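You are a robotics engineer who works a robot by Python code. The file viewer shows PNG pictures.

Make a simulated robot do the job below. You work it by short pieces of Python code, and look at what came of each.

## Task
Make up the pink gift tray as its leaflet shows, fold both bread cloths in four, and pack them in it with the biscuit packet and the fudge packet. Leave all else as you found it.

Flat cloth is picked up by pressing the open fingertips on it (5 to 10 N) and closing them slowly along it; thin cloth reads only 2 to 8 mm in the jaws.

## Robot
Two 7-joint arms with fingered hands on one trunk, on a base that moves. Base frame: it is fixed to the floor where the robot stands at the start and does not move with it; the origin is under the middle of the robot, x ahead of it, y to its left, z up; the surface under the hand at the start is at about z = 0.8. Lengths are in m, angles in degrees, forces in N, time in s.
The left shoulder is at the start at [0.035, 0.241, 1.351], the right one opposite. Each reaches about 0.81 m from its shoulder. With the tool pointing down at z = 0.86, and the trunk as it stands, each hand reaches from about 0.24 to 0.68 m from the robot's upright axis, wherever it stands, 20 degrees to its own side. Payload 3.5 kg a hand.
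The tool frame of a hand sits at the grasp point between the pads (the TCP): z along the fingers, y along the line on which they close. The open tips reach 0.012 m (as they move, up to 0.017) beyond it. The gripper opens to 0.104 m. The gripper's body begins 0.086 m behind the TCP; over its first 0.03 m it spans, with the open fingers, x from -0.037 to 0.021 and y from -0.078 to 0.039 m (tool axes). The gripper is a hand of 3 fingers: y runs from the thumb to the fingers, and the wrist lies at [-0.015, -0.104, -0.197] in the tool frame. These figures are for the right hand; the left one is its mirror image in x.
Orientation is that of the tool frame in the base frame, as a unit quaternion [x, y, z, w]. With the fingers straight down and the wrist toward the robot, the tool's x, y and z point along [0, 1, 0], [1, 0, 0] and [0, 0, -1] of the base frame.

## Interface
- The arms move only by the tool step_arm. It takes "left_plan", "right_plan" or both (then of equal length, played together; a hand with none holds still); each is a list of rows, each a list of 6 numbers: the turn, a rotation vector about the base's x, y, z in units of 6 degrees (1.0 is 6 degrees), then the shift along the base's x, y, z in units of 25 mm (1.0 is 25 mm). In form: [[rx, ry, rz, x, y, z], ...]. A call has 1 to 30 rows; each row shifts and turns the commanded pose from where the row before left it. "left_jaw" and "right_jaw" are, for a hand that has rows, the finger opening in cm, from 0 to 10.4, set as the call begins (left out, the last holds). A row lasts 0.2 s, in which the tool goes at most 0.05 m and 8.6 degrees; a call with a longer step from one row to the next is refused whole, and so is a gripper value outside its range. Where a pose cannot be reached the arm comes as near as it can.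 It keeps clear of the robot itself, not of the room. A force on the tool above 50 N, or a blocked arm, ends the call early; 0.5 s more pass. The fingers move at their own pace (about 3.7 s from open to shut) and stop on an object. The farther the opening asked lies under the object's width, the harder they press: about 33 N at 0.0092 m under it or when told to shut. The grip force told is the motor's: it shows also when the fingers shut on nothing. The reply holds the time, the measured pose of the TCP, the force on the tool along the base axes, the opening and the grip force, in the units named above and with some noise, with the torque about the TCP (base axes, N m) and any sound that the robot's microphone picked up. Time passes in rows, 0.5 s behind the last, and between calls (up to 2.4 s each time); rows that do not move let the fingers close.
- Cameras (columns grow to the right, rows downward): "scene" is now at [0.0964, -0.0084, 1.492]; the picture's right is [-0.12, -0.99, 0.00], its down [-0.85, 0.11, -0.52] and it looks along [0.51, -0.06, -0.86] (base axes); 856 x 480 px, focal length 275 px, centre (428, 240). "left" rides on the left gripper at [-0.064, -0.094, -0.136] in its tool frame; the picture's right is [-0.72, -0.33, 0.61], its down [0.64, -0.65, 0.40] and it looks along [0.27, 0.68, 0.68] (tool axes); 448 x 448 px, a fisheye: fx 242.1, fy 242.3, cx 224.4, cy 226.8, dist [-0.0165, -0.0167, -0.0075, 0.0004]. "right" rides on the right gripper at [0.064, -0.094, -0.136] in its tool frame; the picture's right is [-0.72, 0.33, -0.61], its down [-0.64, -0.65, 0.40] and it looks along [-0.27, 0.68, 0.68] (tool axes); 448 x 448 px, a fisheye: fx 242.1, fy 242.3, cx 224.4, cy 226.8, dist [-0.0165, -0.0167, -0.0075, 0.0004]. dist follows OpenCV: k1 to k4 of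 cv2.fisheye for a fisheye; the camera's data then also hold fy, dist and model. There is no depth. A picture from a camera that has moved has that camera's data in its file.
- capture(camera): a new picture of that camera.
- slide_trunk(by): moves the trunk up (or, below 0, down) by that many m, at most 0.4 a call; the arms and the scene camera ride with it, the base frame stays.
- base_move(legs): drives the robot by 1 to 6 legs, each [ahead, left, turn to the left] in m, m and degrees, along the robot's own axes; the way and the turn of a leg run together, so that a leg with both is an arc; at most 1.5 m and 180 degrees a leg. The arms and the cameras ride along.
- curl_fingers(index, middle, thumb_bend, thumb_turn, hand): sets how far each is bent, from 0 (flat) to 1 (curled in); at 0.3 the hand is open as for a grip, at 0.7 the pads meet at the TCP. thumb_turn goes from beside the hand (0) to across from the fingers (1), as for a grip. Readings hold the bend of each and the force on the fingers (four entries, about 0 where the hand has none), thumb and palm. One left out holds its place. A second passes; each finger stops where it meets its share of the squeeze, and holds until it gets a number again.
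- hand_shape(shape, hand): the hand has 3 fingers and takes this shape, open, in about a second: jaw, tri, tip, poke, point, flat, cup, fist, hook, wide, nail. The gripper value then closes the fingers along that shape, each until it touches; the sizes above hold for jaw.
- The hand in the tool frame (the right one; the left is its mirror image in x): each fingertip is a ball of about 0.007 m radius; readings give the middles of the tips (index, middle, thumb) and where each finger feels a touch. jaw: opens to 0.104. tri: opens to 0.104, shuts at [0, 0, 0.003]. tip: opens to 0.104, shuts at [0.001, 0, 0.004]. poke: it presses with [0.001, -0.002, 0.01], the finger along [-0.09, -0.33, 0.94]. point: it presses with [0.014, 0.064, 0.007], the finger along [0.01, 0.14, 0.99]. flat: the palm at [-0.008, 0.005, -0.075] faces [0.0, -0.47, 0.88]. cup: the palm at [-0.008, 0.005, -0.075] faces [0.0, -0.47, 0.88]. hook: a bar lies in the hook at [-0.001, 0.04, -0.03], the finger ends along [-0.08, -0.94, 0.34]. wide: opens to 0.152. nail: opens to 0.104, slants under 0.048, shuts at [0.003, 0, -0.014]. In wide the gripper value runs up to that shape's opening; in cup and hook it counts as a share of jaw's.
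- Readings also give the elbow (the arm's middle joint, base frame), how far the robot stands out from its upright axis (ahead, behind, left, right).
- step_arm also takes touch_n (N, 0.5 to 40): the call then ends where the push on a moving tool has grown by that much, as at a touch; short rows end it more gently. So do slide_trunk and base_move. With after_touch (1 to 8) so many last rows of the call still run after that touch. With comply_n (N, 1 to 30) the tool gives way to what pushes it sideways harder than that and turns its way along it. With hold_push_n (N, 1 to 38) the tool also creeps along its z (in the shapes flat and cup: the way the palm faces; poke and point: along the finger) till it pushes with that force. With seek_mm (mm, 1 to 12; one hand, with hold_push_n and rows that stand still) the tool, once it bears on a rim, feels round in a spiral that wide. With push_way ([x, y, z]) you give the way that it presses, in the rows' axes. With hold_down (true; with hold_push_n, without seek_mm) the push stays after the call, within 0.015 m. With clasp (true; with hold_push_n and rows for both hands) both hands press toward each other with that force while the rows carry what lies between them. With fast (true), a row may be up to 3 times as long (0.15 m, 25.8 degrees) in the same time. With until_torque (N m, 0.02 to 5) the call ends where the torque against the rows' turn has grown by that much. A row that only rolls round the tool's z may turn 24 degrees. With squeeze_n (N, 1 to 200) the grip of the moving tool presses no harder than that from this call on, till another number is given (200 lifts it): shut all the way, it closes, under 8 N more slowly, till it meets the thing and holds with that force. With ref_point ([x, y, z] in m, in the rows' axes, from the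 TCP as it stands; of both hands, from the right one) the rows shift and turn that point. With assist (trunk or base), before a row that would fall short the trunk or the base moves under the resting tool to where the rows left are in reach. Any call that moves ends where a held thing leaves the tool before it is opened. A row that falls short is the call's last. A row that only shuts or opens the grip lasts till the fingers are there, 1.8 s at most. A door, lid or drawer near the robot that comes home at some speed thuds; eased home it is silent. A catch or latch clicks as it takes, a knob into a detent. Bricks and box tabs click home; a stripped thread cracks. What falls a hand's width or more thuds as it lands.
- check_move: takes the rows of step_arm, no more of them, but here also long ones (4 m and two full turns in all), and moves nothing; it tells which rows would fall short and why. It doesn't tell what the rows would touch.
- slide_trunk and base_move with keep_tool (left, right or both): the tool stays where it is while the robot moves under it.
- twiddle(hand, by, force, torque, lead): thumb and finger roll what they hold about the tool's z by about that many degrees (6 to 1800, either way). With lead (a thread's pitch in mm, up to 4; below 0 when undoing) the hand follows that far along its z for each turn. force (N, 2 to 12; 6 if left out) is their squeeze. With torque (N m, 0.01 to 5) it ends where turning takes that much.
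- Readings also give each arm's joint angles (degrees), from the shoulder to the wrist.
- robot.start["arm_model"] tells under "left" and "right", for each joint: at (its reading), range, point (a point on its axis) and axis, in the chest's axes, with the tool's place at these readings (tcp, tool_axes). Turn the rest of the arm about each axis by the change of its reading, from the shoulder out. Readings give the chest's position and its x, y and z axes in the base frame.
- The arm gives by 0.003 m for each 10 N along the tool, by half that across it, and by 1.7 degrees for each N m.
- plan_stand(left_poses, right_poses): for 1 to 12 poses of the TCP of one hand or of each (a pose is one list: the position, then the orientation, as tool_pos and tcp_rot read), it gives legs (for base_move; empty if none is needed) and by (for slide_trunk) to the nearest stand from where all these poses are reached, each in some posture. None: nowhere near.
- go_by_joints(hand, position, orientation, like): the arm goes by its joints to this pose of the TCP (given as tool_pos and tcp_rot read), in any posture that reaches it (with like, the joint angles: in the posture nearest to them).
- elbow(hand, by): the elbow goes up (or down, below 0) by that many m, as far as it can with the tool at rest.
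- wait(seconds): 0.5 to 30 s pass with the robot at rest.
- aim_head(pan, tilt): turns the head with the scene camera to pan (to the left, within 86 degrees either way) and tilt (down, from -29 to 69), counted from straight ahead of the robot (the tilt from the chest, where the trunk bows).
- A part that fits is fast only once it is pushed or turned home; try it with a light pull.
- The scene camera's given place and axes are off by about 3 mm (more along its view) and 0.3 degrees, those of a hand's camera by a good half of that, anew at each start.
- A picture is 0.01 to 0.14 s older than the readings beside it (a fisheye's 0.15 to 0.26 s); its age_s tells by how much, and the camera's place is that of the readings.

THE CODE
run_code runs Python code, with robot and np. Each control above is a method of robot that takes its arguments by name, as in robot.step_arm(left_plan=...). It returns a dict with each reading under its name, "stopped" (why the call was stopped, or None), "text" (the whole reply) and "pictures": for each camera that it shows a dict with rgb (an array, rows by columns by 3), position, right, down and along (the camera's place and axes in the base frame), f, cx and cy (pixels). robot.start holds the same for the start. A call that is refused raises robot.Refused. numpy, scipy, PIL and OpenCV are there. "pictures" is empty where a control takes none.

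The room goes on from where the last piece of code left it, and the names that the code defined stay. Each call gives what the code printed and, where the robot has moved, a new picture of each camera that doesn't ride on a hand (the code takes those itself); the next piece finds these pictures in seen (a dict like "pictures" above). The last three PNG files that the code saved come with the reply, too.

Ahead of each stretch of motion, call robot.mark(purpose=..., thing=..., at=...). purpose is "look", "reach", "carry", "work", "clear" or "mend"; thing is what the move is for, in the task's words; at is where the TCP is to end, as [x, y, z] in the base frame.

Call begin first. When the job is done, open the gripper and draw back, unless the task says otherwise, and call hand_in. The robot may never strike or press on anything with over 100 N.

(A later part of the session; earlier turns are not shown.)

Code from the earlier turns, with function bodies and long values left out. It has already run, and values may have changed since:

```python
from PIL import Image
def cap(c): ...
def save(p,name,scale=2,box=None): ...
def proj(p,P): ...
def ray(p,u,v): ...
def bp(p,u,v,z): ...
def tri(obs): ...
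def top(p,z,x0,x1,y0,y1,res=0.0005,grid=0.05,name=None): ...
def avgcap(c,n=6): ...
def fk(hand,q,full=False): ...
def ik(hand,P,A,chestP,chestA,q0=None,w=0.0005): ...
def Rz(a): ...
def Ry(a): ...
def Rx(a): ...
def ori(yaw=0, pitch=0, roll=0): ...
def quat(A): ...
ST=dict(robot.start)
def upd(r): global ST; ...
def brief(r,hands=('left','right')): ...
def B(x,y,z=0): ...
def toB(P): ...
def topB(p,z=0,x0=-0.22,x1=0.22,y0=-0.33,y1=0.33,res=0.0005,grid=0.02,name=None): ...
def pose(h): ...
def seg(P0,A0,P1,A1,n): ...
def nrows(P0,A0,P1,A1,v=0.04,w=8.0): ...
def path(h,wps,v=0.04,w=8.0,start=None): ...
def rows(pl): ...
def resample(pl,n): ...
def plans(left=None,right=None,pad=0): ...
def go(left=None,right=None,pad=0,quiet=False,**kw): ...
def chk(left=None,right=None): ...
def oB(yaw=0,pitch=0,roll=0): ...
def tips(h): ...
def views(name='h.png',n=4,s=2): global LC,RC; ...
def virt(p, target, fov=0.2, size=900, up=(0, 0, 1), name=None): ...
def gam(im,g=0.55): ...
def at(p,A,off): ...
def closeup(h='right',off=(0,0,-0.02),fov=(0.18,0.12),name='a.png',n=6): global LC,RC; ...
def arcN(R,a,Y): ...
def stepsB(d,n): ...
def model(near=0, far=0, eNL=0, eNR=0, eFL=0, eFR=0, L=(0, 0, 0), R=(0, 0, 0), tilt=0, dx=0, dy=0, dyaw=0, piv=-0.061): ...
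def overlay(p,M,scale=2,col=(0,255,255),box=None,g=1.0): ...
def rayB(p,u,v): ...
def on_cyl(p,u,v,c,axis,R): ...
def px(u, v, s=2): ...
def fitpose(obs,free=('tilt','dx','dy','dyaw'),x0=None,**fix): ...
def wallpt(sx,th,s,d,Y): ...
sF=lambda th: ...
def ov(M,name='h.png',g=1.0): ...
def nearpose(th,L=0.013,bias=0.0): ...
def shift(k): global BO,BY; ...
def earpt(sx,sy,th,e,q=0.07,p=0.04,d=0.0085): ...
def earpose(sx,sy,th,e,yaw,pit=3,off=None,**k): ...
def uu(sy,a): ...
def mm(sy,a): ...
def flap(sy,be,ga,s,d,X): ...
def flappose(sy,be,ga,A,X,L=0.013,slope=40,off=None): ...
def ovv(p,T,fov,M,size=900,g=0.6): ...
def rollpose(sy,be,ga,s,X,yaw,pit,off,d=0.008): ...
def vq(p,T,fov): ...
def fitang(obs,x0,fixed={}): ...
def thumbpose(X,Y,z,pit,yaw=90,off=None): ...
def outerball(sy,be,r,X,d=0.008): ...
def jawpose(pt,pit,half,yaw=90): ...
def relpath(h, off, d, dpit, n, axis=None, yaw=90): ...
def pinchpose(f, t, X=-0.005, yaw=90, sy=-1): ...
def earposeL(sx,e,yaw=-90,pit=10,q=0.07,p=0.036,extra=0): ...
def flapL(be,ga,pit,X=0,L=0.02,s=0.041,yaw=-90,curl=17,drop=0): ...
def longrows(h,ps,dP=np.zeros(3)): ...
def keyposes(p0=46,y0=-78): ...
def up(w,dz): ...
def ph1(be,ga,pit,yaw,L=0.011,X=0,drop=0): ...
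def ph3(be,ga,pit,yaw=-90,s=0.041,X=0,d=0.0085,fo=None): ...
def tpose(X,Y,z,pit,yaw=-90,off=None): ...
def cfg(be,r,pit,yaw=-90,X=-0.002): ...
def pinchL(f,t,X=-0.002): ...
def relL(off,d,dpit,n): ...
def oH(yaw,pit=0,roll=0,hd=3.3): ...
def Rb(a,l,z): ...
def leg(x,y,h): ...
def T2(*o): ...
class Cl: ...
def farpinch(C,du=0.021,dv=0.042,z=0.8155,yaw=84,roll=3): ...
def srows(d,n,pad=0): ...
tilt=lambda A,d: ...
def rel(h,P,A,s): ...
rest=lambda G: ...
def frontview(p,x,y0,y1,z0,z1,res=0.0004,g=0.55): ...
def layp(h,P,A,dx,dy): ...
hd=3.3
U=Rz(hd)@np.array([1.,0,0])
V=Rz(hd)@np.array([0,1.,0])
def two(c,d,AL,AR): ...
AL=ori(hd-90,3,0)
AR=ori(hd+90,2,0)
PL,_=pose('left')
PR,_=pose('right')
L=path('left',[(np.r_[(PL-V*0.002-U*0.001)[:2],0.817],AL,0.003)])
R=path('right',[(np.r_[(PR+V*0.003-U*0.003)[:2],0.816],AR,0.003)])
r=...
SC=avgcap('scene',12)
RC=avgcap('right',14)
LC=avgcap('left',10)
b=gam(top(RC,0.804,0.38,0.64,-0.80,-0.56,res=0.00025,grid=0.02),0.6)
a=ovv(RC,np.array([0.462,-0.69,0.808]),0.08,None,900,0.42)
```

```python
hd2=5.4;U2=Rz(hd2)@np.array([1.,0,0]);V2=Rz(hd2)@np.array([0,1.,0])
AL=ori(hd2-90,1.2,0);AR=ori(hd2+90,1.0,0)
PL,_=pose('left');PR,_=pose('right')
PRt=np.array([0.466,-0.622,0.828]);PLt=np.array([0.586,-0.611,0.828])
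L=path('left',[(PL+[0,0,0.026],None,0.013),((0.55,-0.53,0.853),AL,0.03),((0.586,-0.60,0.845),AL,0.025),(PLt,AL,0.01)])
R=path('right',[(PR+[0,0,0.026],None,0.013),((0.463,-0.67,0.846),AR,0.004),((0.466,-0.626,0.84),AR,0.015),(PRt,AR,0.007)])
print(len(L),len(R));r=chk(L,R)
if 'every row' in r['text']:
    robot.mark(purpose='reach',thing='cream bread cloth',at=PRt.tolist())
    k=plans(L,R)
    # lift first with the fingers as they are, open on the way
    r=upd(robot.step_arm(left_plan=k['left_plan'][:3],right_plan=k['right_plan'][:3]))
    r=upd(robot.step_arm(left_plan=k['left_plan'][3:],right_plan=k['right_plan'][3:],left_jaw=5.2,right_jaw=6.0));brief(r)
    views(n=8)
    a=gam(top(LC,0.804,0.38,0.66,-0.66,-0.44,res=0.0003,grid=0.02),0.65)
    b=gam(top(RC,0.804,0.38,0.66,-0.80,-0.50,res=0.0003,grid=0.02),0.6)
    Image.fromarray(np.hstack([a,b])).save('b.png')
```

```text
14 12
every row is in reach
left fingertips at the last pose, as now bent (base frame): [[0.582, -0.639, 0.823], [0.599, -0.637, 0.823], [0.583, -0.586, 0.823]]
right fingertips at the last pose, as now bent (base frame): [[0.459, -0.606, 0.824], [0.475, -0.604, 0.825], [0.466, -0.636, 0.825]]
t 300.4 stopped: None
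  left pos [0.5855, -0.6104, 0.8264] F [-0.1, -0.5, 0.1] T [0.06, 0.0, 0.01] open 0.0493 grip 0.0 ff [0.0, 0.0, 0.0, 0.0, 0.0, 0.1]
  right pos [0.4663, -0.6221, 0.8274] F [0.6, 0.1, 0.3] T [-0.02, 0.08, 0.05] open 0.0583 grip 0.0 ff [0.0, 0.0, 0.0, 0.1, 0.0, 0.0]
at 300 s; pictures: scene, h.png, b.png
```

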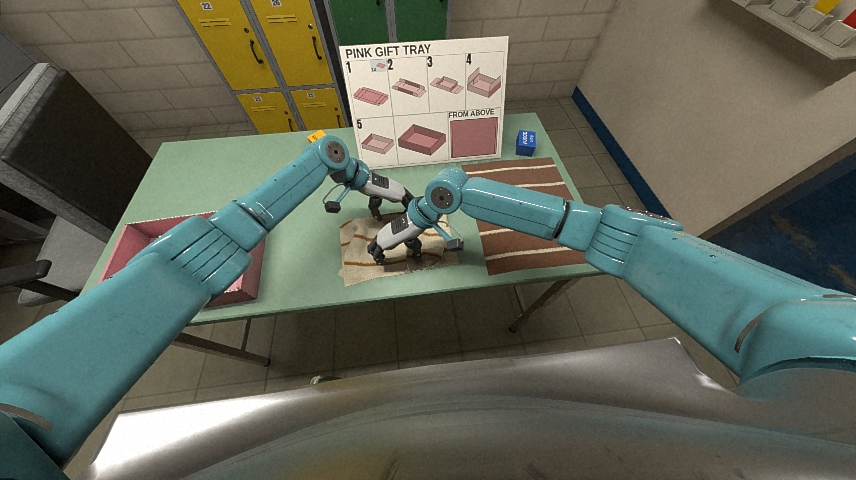

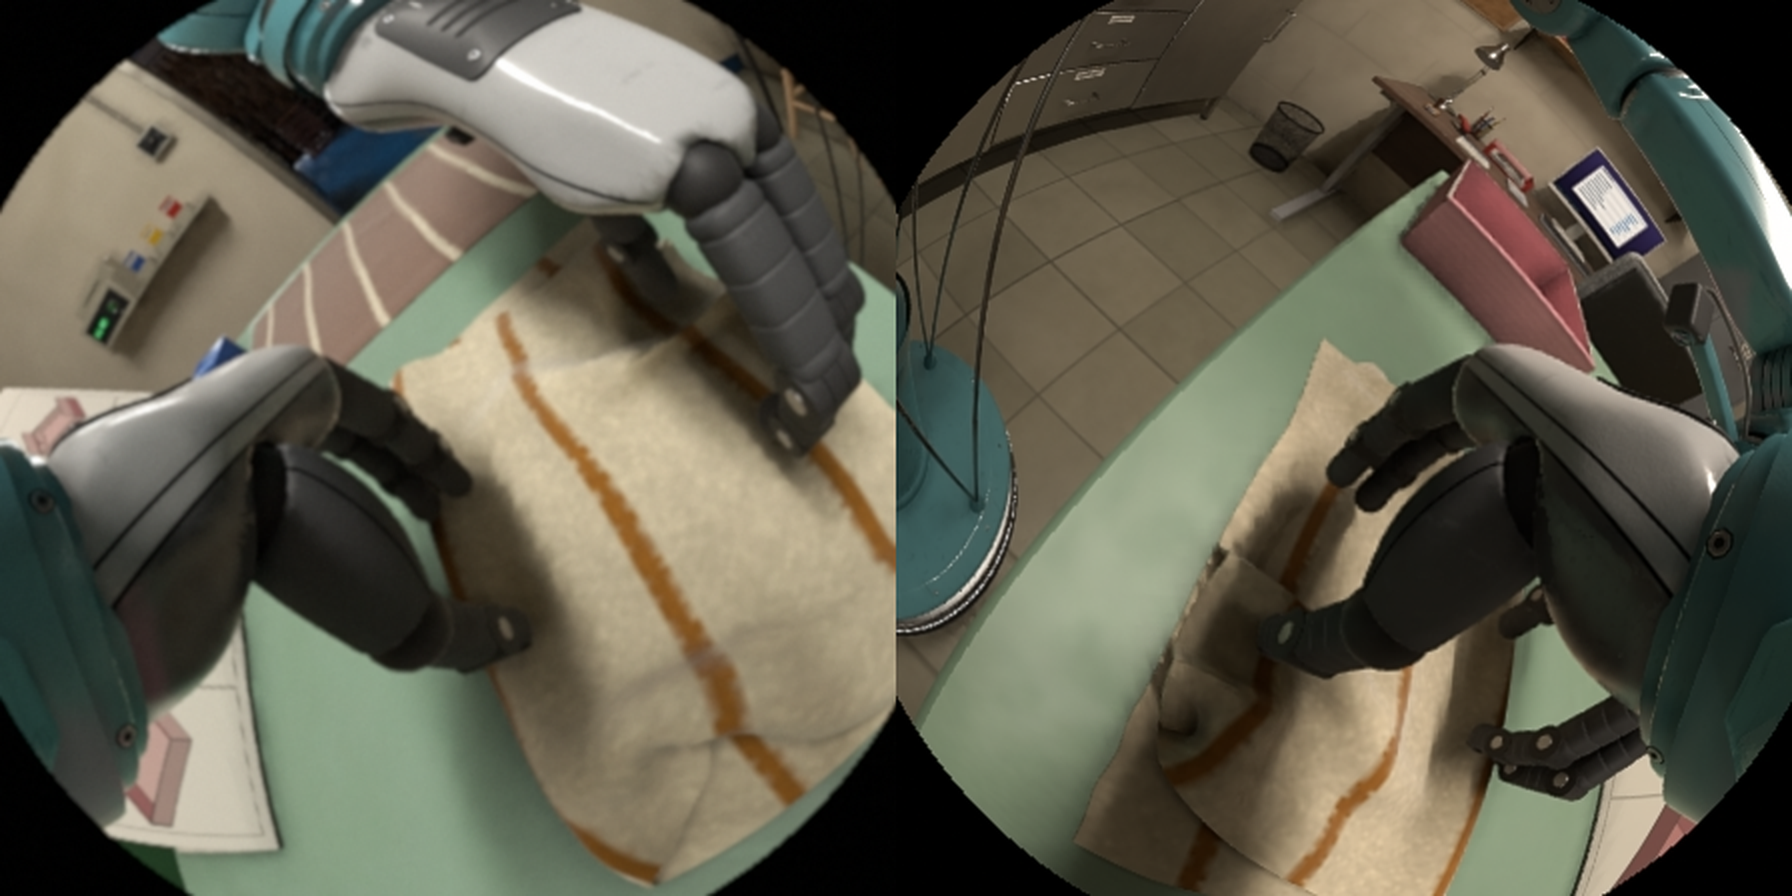

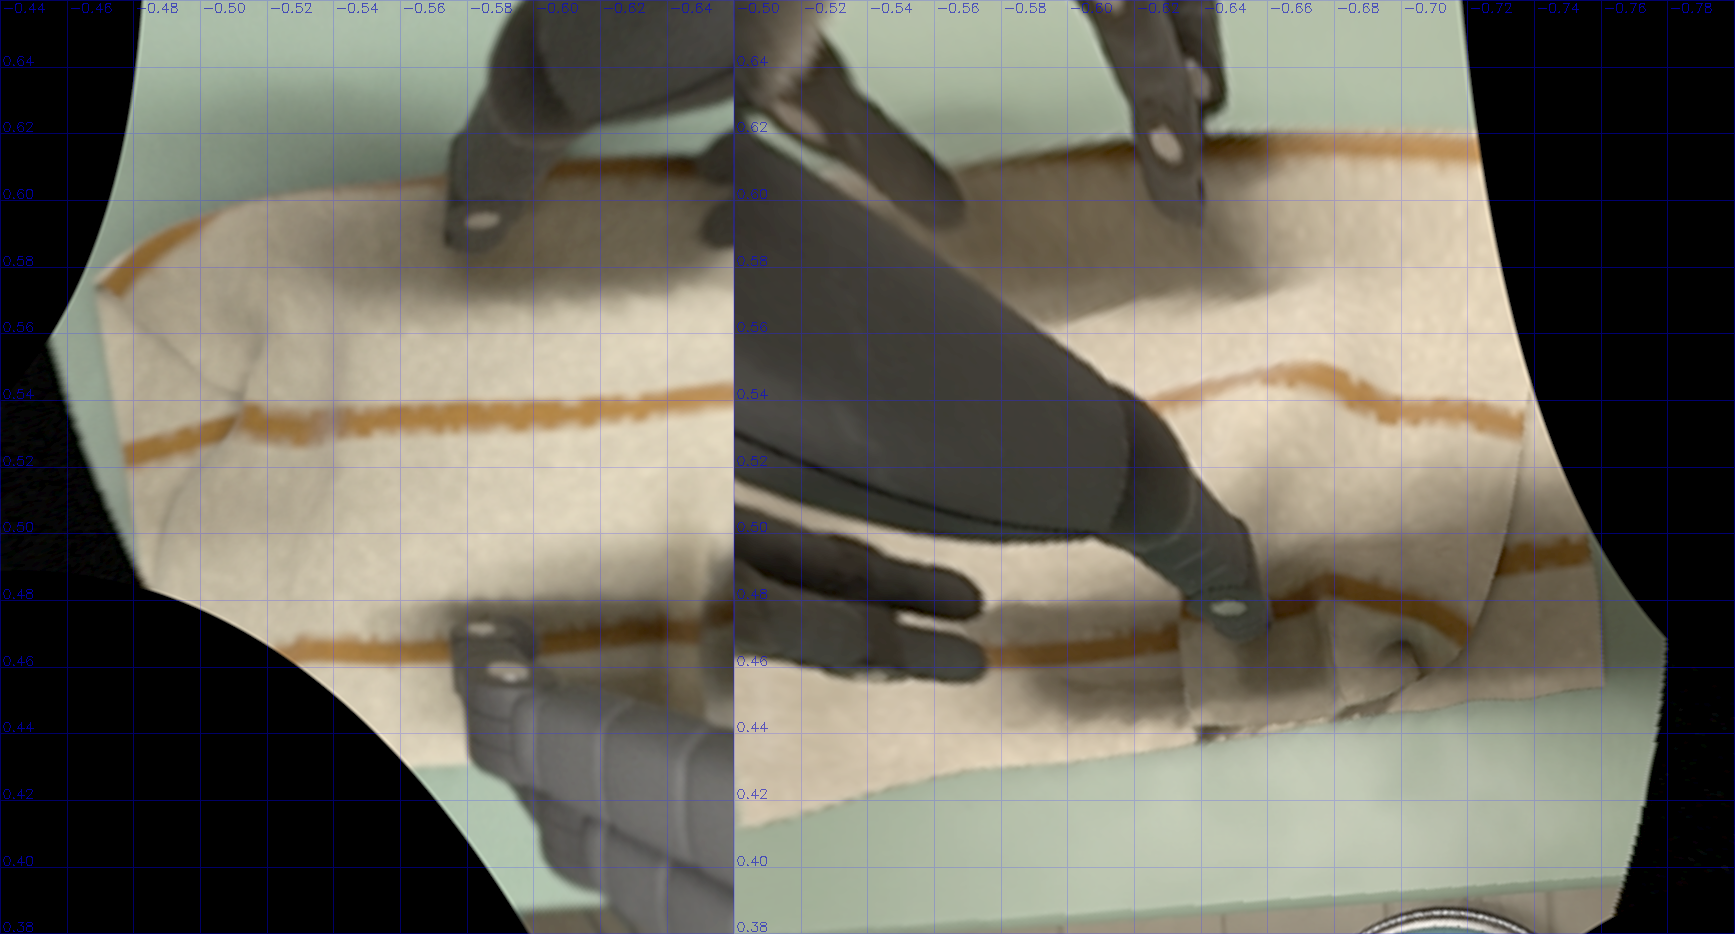

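```python
PL,_=pose('left');PR,_=pose('right')
L=path('left',[((0.584,-0.611,0.8175),AL,0.005)]);R=path('right',[((0.467,-0.623,0.8175),AR,0.005)])
robot.mark(purpose='reach',thing='cream bread cloth',at=[0.467,-0.623,0.813])
r=go(L,R,quiet=True);T0={h:np.array(r[h+'_torque']) for h in('left','right')};F0={h:np.array(r[h+'_contact_force']) for h in('left','right')}
r=upd(robot.step_arm(left_plan=srows([0,0,-0.003],2,2),right_plan=srows([0,0,-0.003],2,2),hold_push_n=7,push_way=[0,0,-1]));brief(r)
def cop(h,r):
    T=np.array(r[h+'_torque'])-T0[h];F=np.array(r[h+'_contact_force'])-F0[h];rz=-0.011
    c=np.array([(rz*F[0]-T[1])/F[2],(T[0]+rz*F[1])/F[2],0]);return (pose(h)[1].T@c).round(4)
print('cop in tool frame',cop('left',r),cop('right',r),r['left_fingertips'],r['right_fingertips'])
```

```text
t 302.6 stopped: None
  left pos [0.5847, -0.612, 0.8129] F [-0.8, 0.1, 8.3] T [0.34, -0.02, 0.05] open 0.0502 grip 0.0 ff [0.0, 0.0, 0.0, 0.0, 0.0, 0.0]
  right pos [0.4668, -0.6215, 0.8135] F [-0.6, -0.7, 8.9] T [-0.34, -0.06, -0.05] open 0.0612 grip 0.0 ff [0.1, 0.1, 0.0, 0.0, 0.0, 0.0]
  >> left_mean force: [-1.02, 0.01, 8.95]
  >> right_mean force: [-0.16, -0.55, 8.55]
cop in tool frame [ 0.0072 -0.0392 -0.0007] [-0.0003 -0.0358 -0.0004] [[-0.006, 0.0323, 0.0038], [0.0114, 0.0326, 0.004], [-0.0001, -0.0346, 0.0034]] [[0.006, 0.0371, 0.0039], [-0.011, 0.0368, 0.0038], [-0.0006, -0.0391, 0.0034]]
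at 303 s; pictures: scene
```

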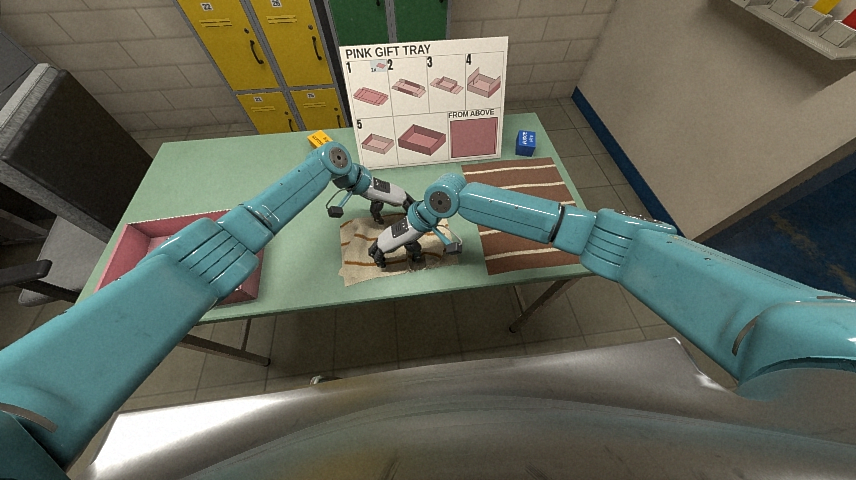

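```python
def prow(h,deg):
    A=pose(h)[1];ax=np.cross(A[:,2],A[:,1]);ax/=np.linalg.norm(ax)   # turning z toward y = more pitch
    return np.r_[ax*deg/6,0,0,0].tolist()
r=upd(robot.step_arm(left_plan=[prow('left',-1.1),[0]*6],right_plan=[prow('right',-0.9),[0]*6],hold_push_n=7,push_way=[0,0,-1]));brief(r)
print('cop in tool frame',cop('left',r),cop('right',r))
for h in('left','right'): print(h,np.degrees(np.arcsin(pose(h)[1][2,1])).round(2))
```

```text
t 303.4 stopped: None
  left pos [0.5851, -0.6124, 0.8126] F [-0.8, 1.1, 8.0] T [0.04, 0.0, 0.0] open 0.0519 grip 0.0 ff [0.0, 0.0, 0.0, 0.1, 0.0, 0.1]
  right pos [0.4669, -0.6218, 0.8132] F [0.1, -0.8, 4.7] T [-0.05, 0.0, -0.01] open 0.0606 grip 0.0 ff [0.1, 0.0, 0.0, 0.0, 0.1, 0.0]
cop in tool frame [ 0.0012 -0.0008  0.    ] [ 0.0082 -0.0018 -0.    ]
left 0.25
right 0.11
at 303 s; pictures: scene
```

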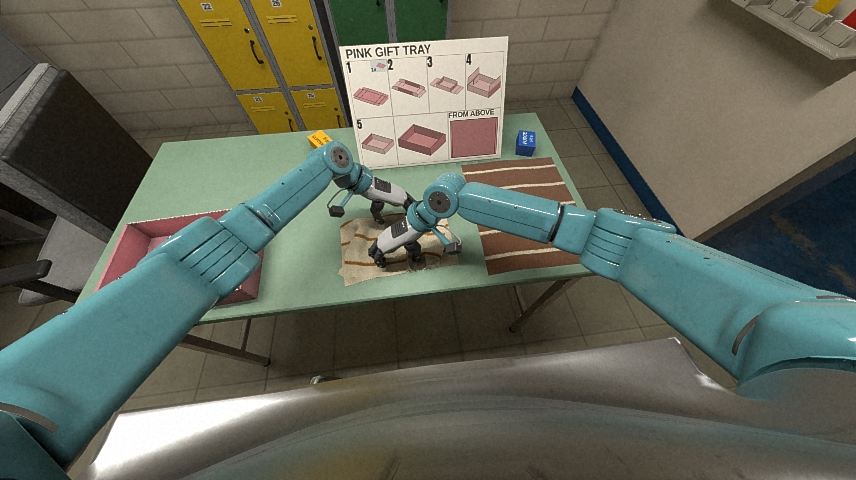

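```python
r=upd(robot.step_arm(left_plan=srows([0,0,0],13),right_plan=srows([0,0,0],13),left_jaw=0,right_jaw=0,squeeze_n=14,hold_push_n=7,push_way=[0,0,-1]));brief(r)
print(r['left_fingertips'],r['right_fingertips'])
views(n=8)
a=ovv(RC,np.array([0.455,-0.625,0.812]),0.16,None,900,0.5)
SC=avgcap('scene',8);b=ovv(SC,np.array([0.50,-0.62,0.81]),0.32,None,900,0.7)
Image.fromarray(np.hstack([b,a])).save('a.png')
```

```text
t 308.9 stopped: None
  left pos [0.5845, -0.612, 0.8139] F [-2.0, 0.3, 7.4] T [0.08, -0.01, 0.03] open 0.0 grip 14.2 ff [0.0, 0.0, 0.0, 0.1, 0.0, 0.1]
  right pos [0.4678, -0.6213, 0.8137] F [0.2, -1.4, 7.0] T [0.04, -0.02, -0.02] open 0.0 grip 14.5 ff [0.0, 0.0, 0.0, 0.0, 0.0, 0.0]
  >> left_mean force: [-1.96, 0.33, 6.99]
  >> right_mean force: [0.77, -0.76, 7.0]
[[-0.0078, 0.0035, 0.0058], [0.0111, 0.0038, 0.0053], [0.0008, -0.0107, 0.0056]] [[0.0085, 0.0017, 0.0041], [-0.0115, 0.0012, 0.0055], [-0.0004, -0.0138, 0.0034]]
at 309 s; pictures: scene, h.png, a.png
```

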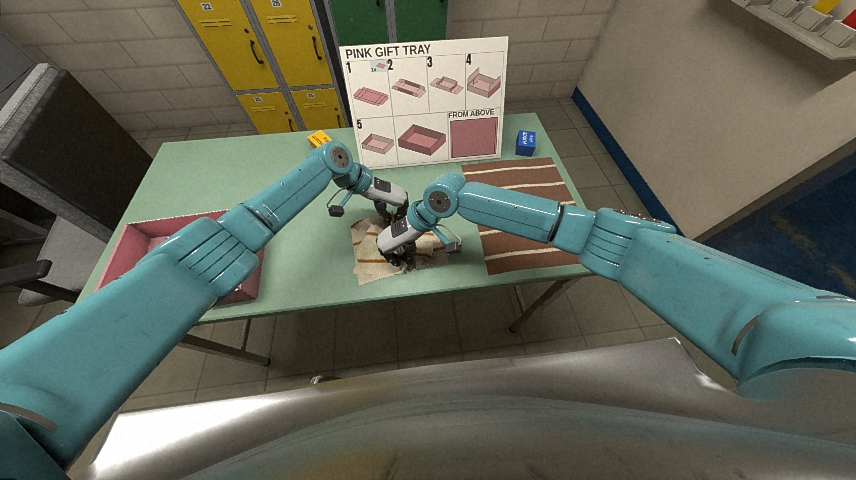

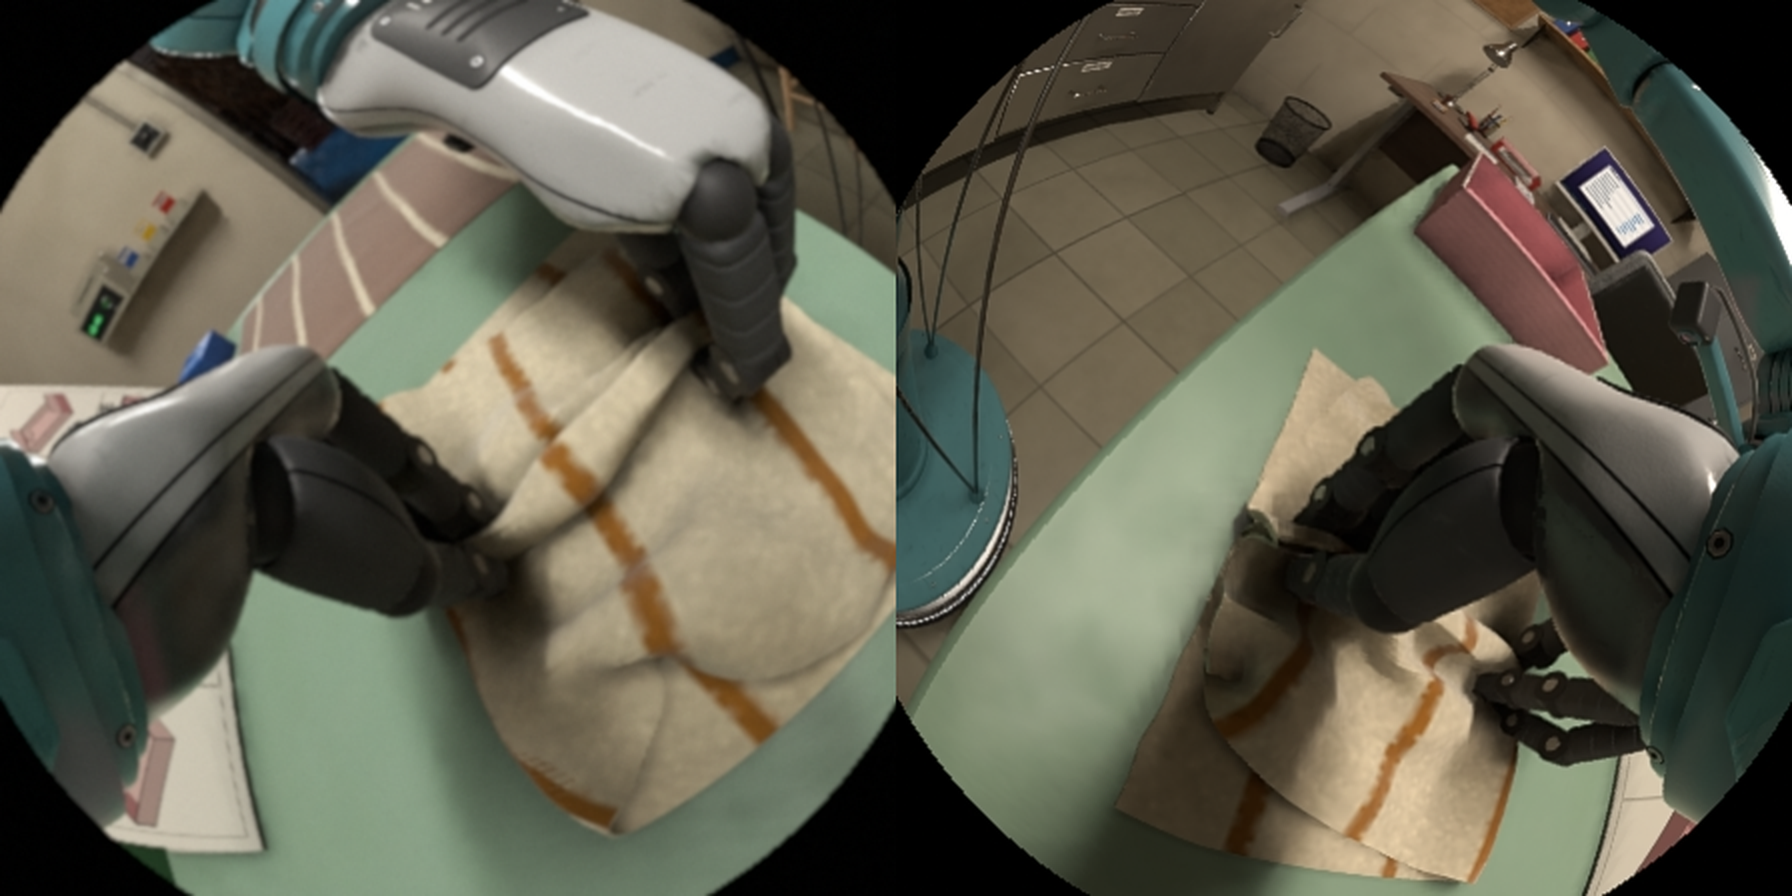

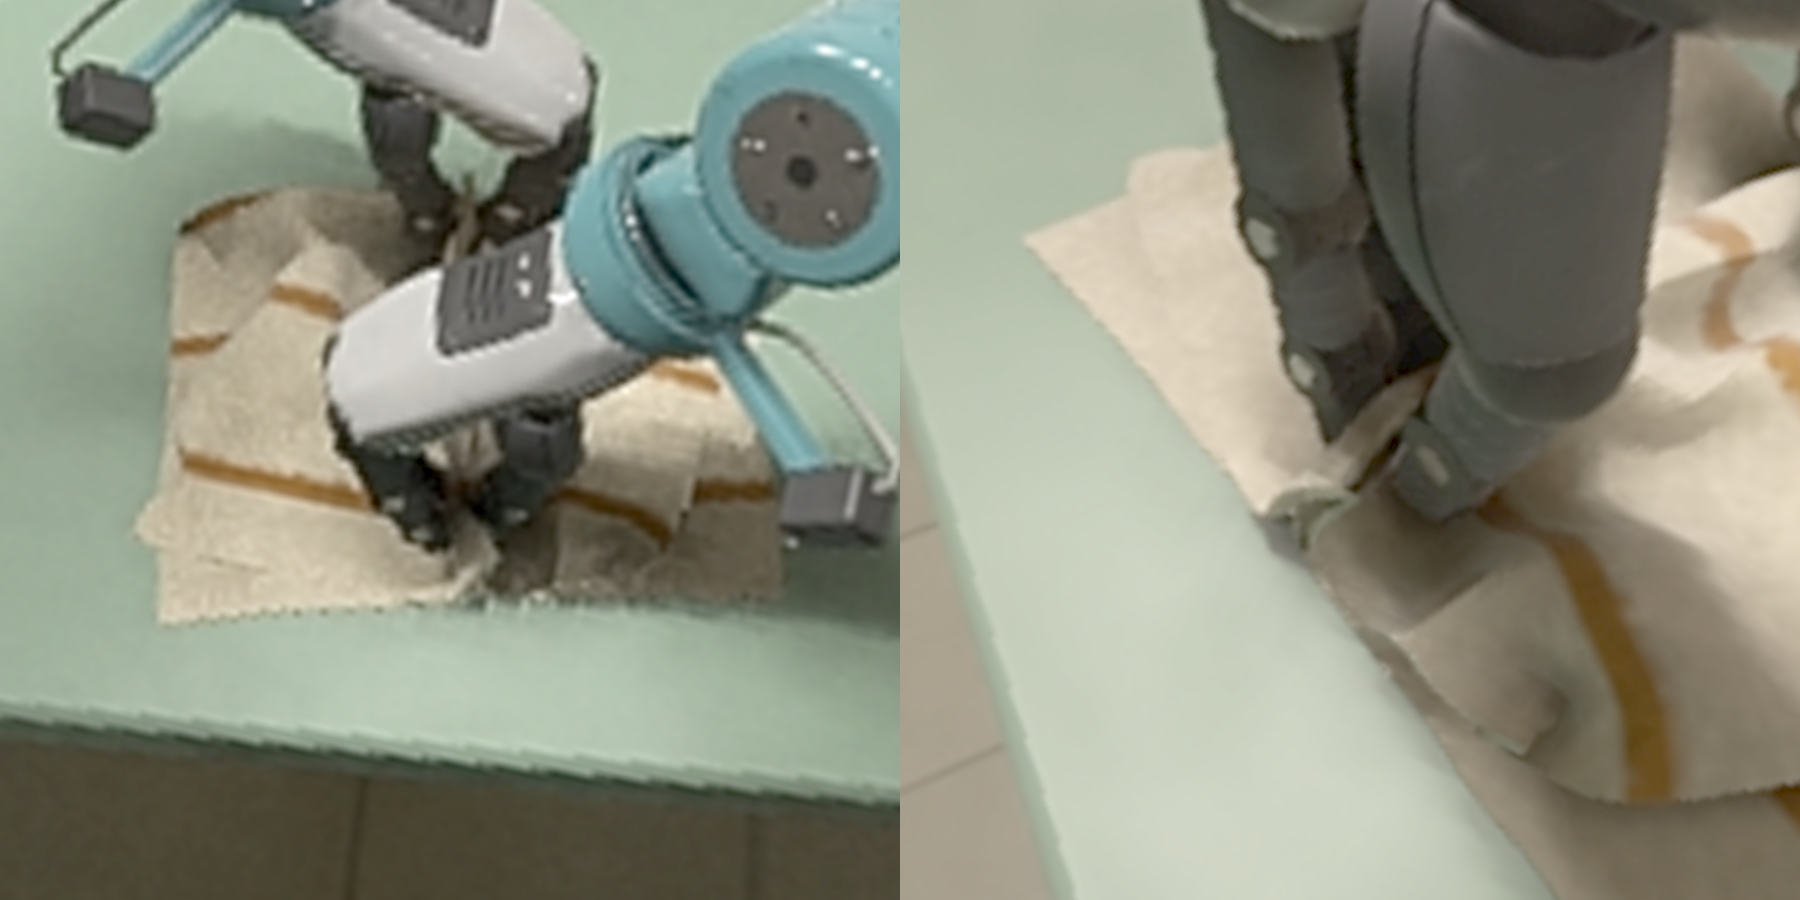

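```python
PL,_=pose('left');PR,_=pose('right')
AL=ori(hd2-90,0,0);AR=ori(hd2+90,0,0)
L=path('left',[(PL+[-0.001,0,0.015],AL,0.008),(PL+[-0.002,0,0.06],AL,0.015)]);R=path('right',[(PR+[0.001,0,0.015],AR,0.008),(PR+[0.002,0,0.06],AR,0.015)])
robot.mark(purpose='work',thing='cream bread cloth',at=(PR+[0,0,0.06]).tolist())
r=go(L,R);print(r['left_fingertips'],r['right_fingertips'])
views(n=8)
a=ovv(RC,np.array([0.455,-0.625,0.84]),0.2,None,900,0.5)
SC=avgcap('scene',8);b=ovv(SC,np.array([0.48,-0.62,0.83]),0.3,None,900,0.7)
Image.fromarray(np.hstack([b,a])).save('a.png')
```

```text
t 310.7 stopped: None
  left pos [0.5826, -0.6113, 0.8704] F [-0.4, -0.2, -0.2] T [0.02, -0.03, 0.01] open 0.0 grip 14.2 ff [0.0, 0.0, 0.1, 0.0, 0.0, 0.0]
  right pos [0.4687, -0.6228, 0.8693] F [0.1, 0.3, -0.5] T [0.02, 0.02, -0.01] open 0.0 grip 13.8 ff [0.0, 0.0, 0.0, 0.0, 0.0, 0.0]
[[-0.0077, 0.0029, 0.0039], [0.0109, 0.0048, 0.0049], [0.0008, -0.0107, 0.0056]] [[0.0084, 0.0028, 0.0048], [-0.0115, 0.0012, 0.0055], [0.0001, -0.0132, 0.0033]]
at 311 s; pictures: scene, h.png, a.png
```

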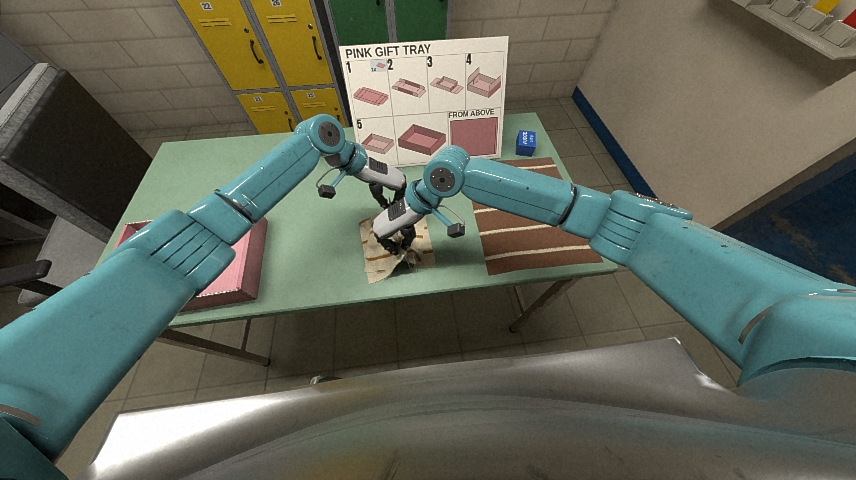

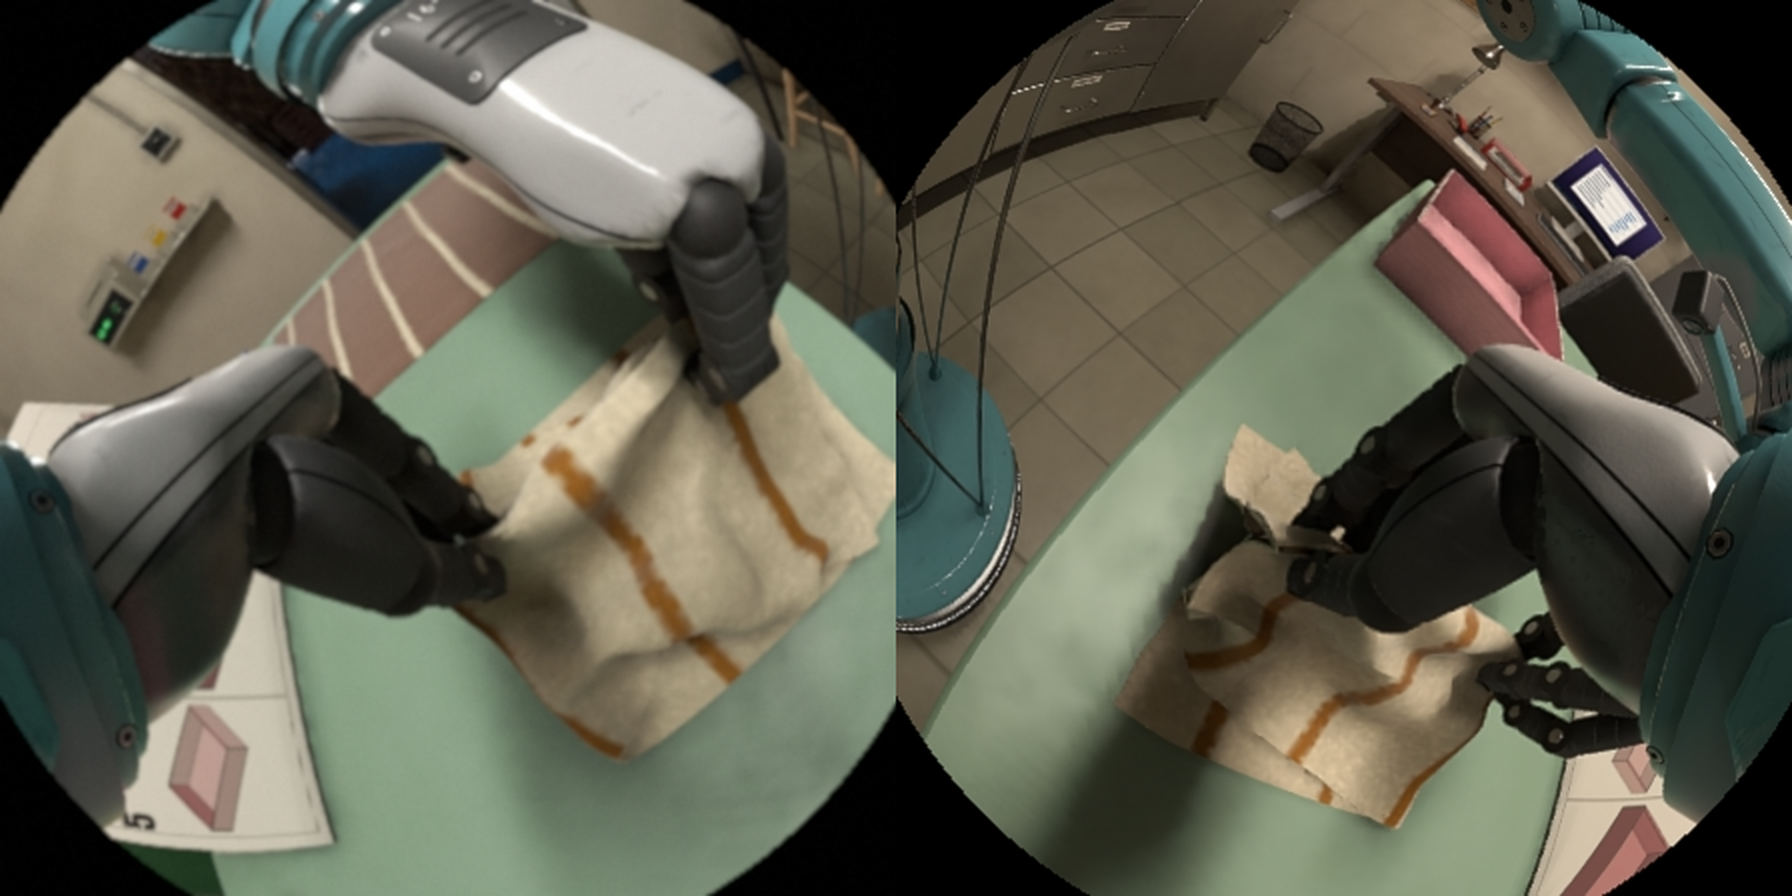

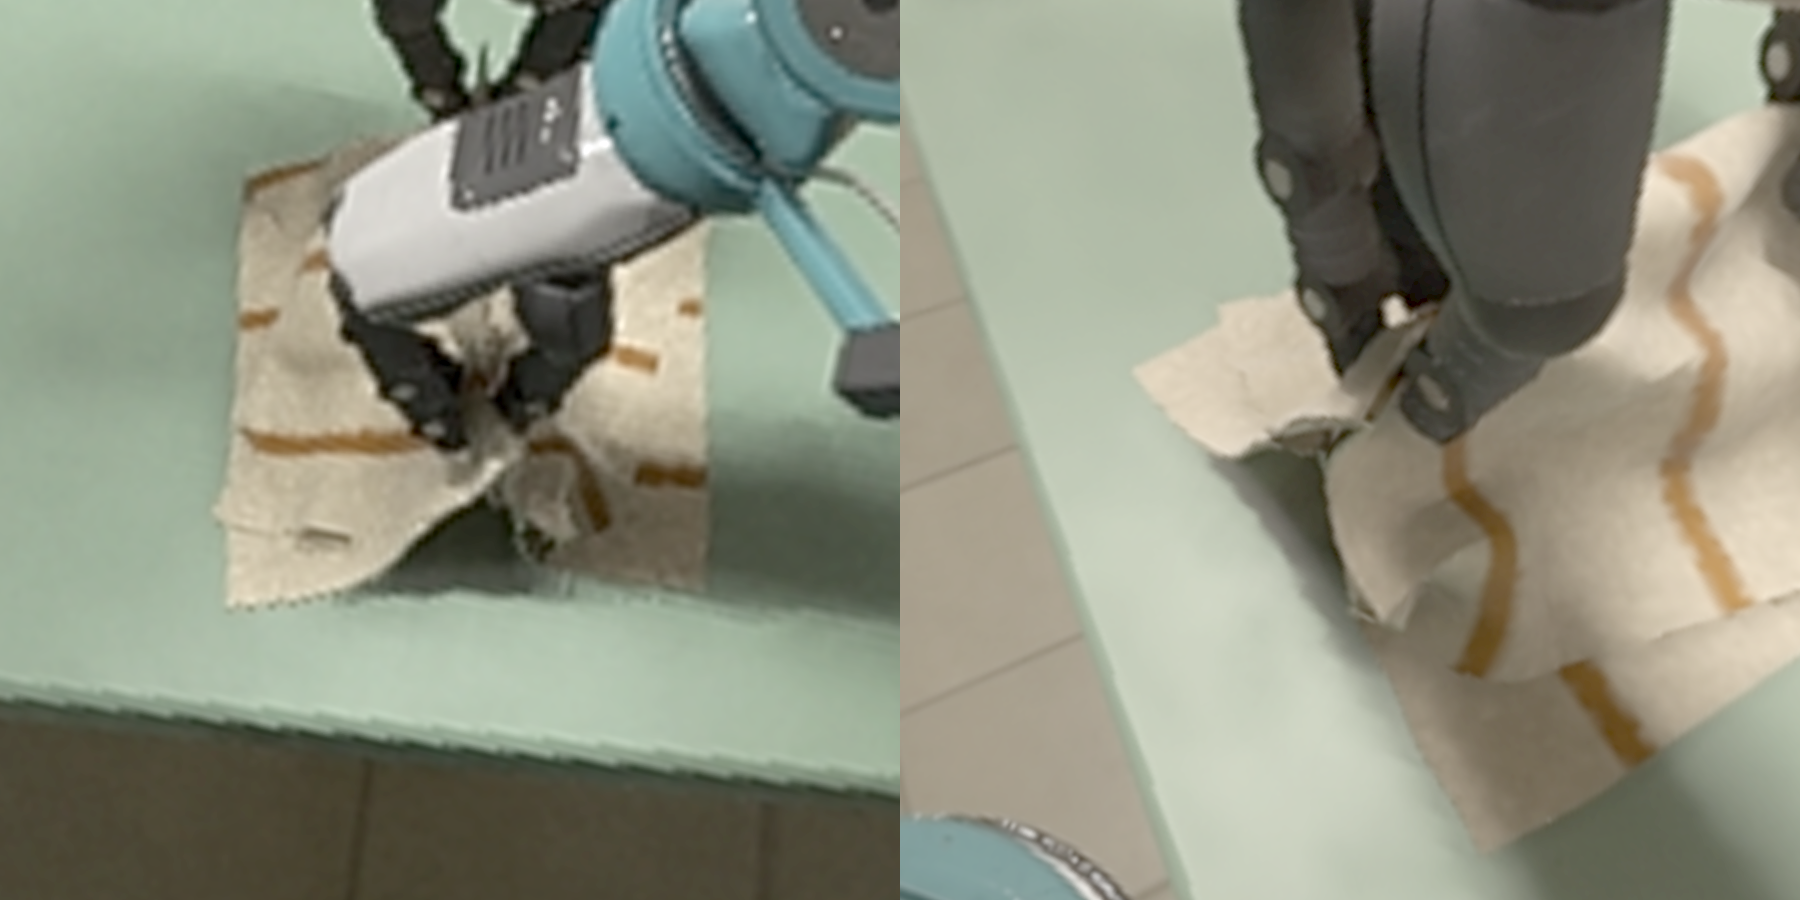

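```python
PL,_=pose('left');PR,_=pose('right')
cM=(PL+PR)/2;dM=np.linalg.norm((PL-PR)[:2]);print(cM,dM)
def pair(c,d,hdg,pit=0):
    u=Rz(hdg)@np.array([1.,0,0]);c=np.array(c,float)
    return (c+u*d/2,ori(hdg-90,pit,0)),(c-u*d/2,ori(hdg+90,-pit,0))
l,rr=pair([cM[0],cM[1],0.945],0.115,hd2)
L=path('left',[l],v=0.02);R=path('right',[rr],v=0.02)
robot.mark(purpose='work',thing='cream bread cloth',at=rr[0].tolist())
r=go(L,R);print(r['left_fingertips'],r['right_fingertips'])
views(n=8)
a=ovv(RC,np.array([0.50,-0.625,0.87]),0.26,None,900,0.5)
b=ovv(LC,np.array([0.53,-0.615,0.87]),0.26,None,900,0.6)
Image.fromarray(np.hstack([b,a])).save('a.png')
SC=avgcap('scene',8);Image.fromarray(ovv(SC,np.array([0.48,-0.62,0.86]),0.3,None,900,0.7)).save('b.png')
```

```text
[ 0.52565 -0.61705  0.86985] 0.11447908105850607
t 312.0 stopped: None
  left pos [0.5826, -0.6117, 0.945] F [-0.9, -0.8, -0.8] T [0.04, -0.07, 0.04] open 0.0 grip 13.5 ff [0.0, 0.0, 0.1, 0.0, 0.0, 0.1]
  right pos [0.4688, -0.6226, 0.9454] F [0.5, 0.2, -0.8] T [0.03, 0.06, 0.03] open 0.0 grip 14.2 ff [0.0, 0.0, 0.1, 0.0, 0.0, 0.0]
[[-0.0077, 0.0029, 0.0039], [0.0109, 0.0048, 0.0049], [0.0008, -0.0107, 0.0056]] [[0.0084, 0.0028, 0.0048], [-0.0115, 0.0012, 0.0055], [0.0001, -0.0132, 0.0033]]
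at 314 s; pictures: scene, h.png, a.png, b.png
```

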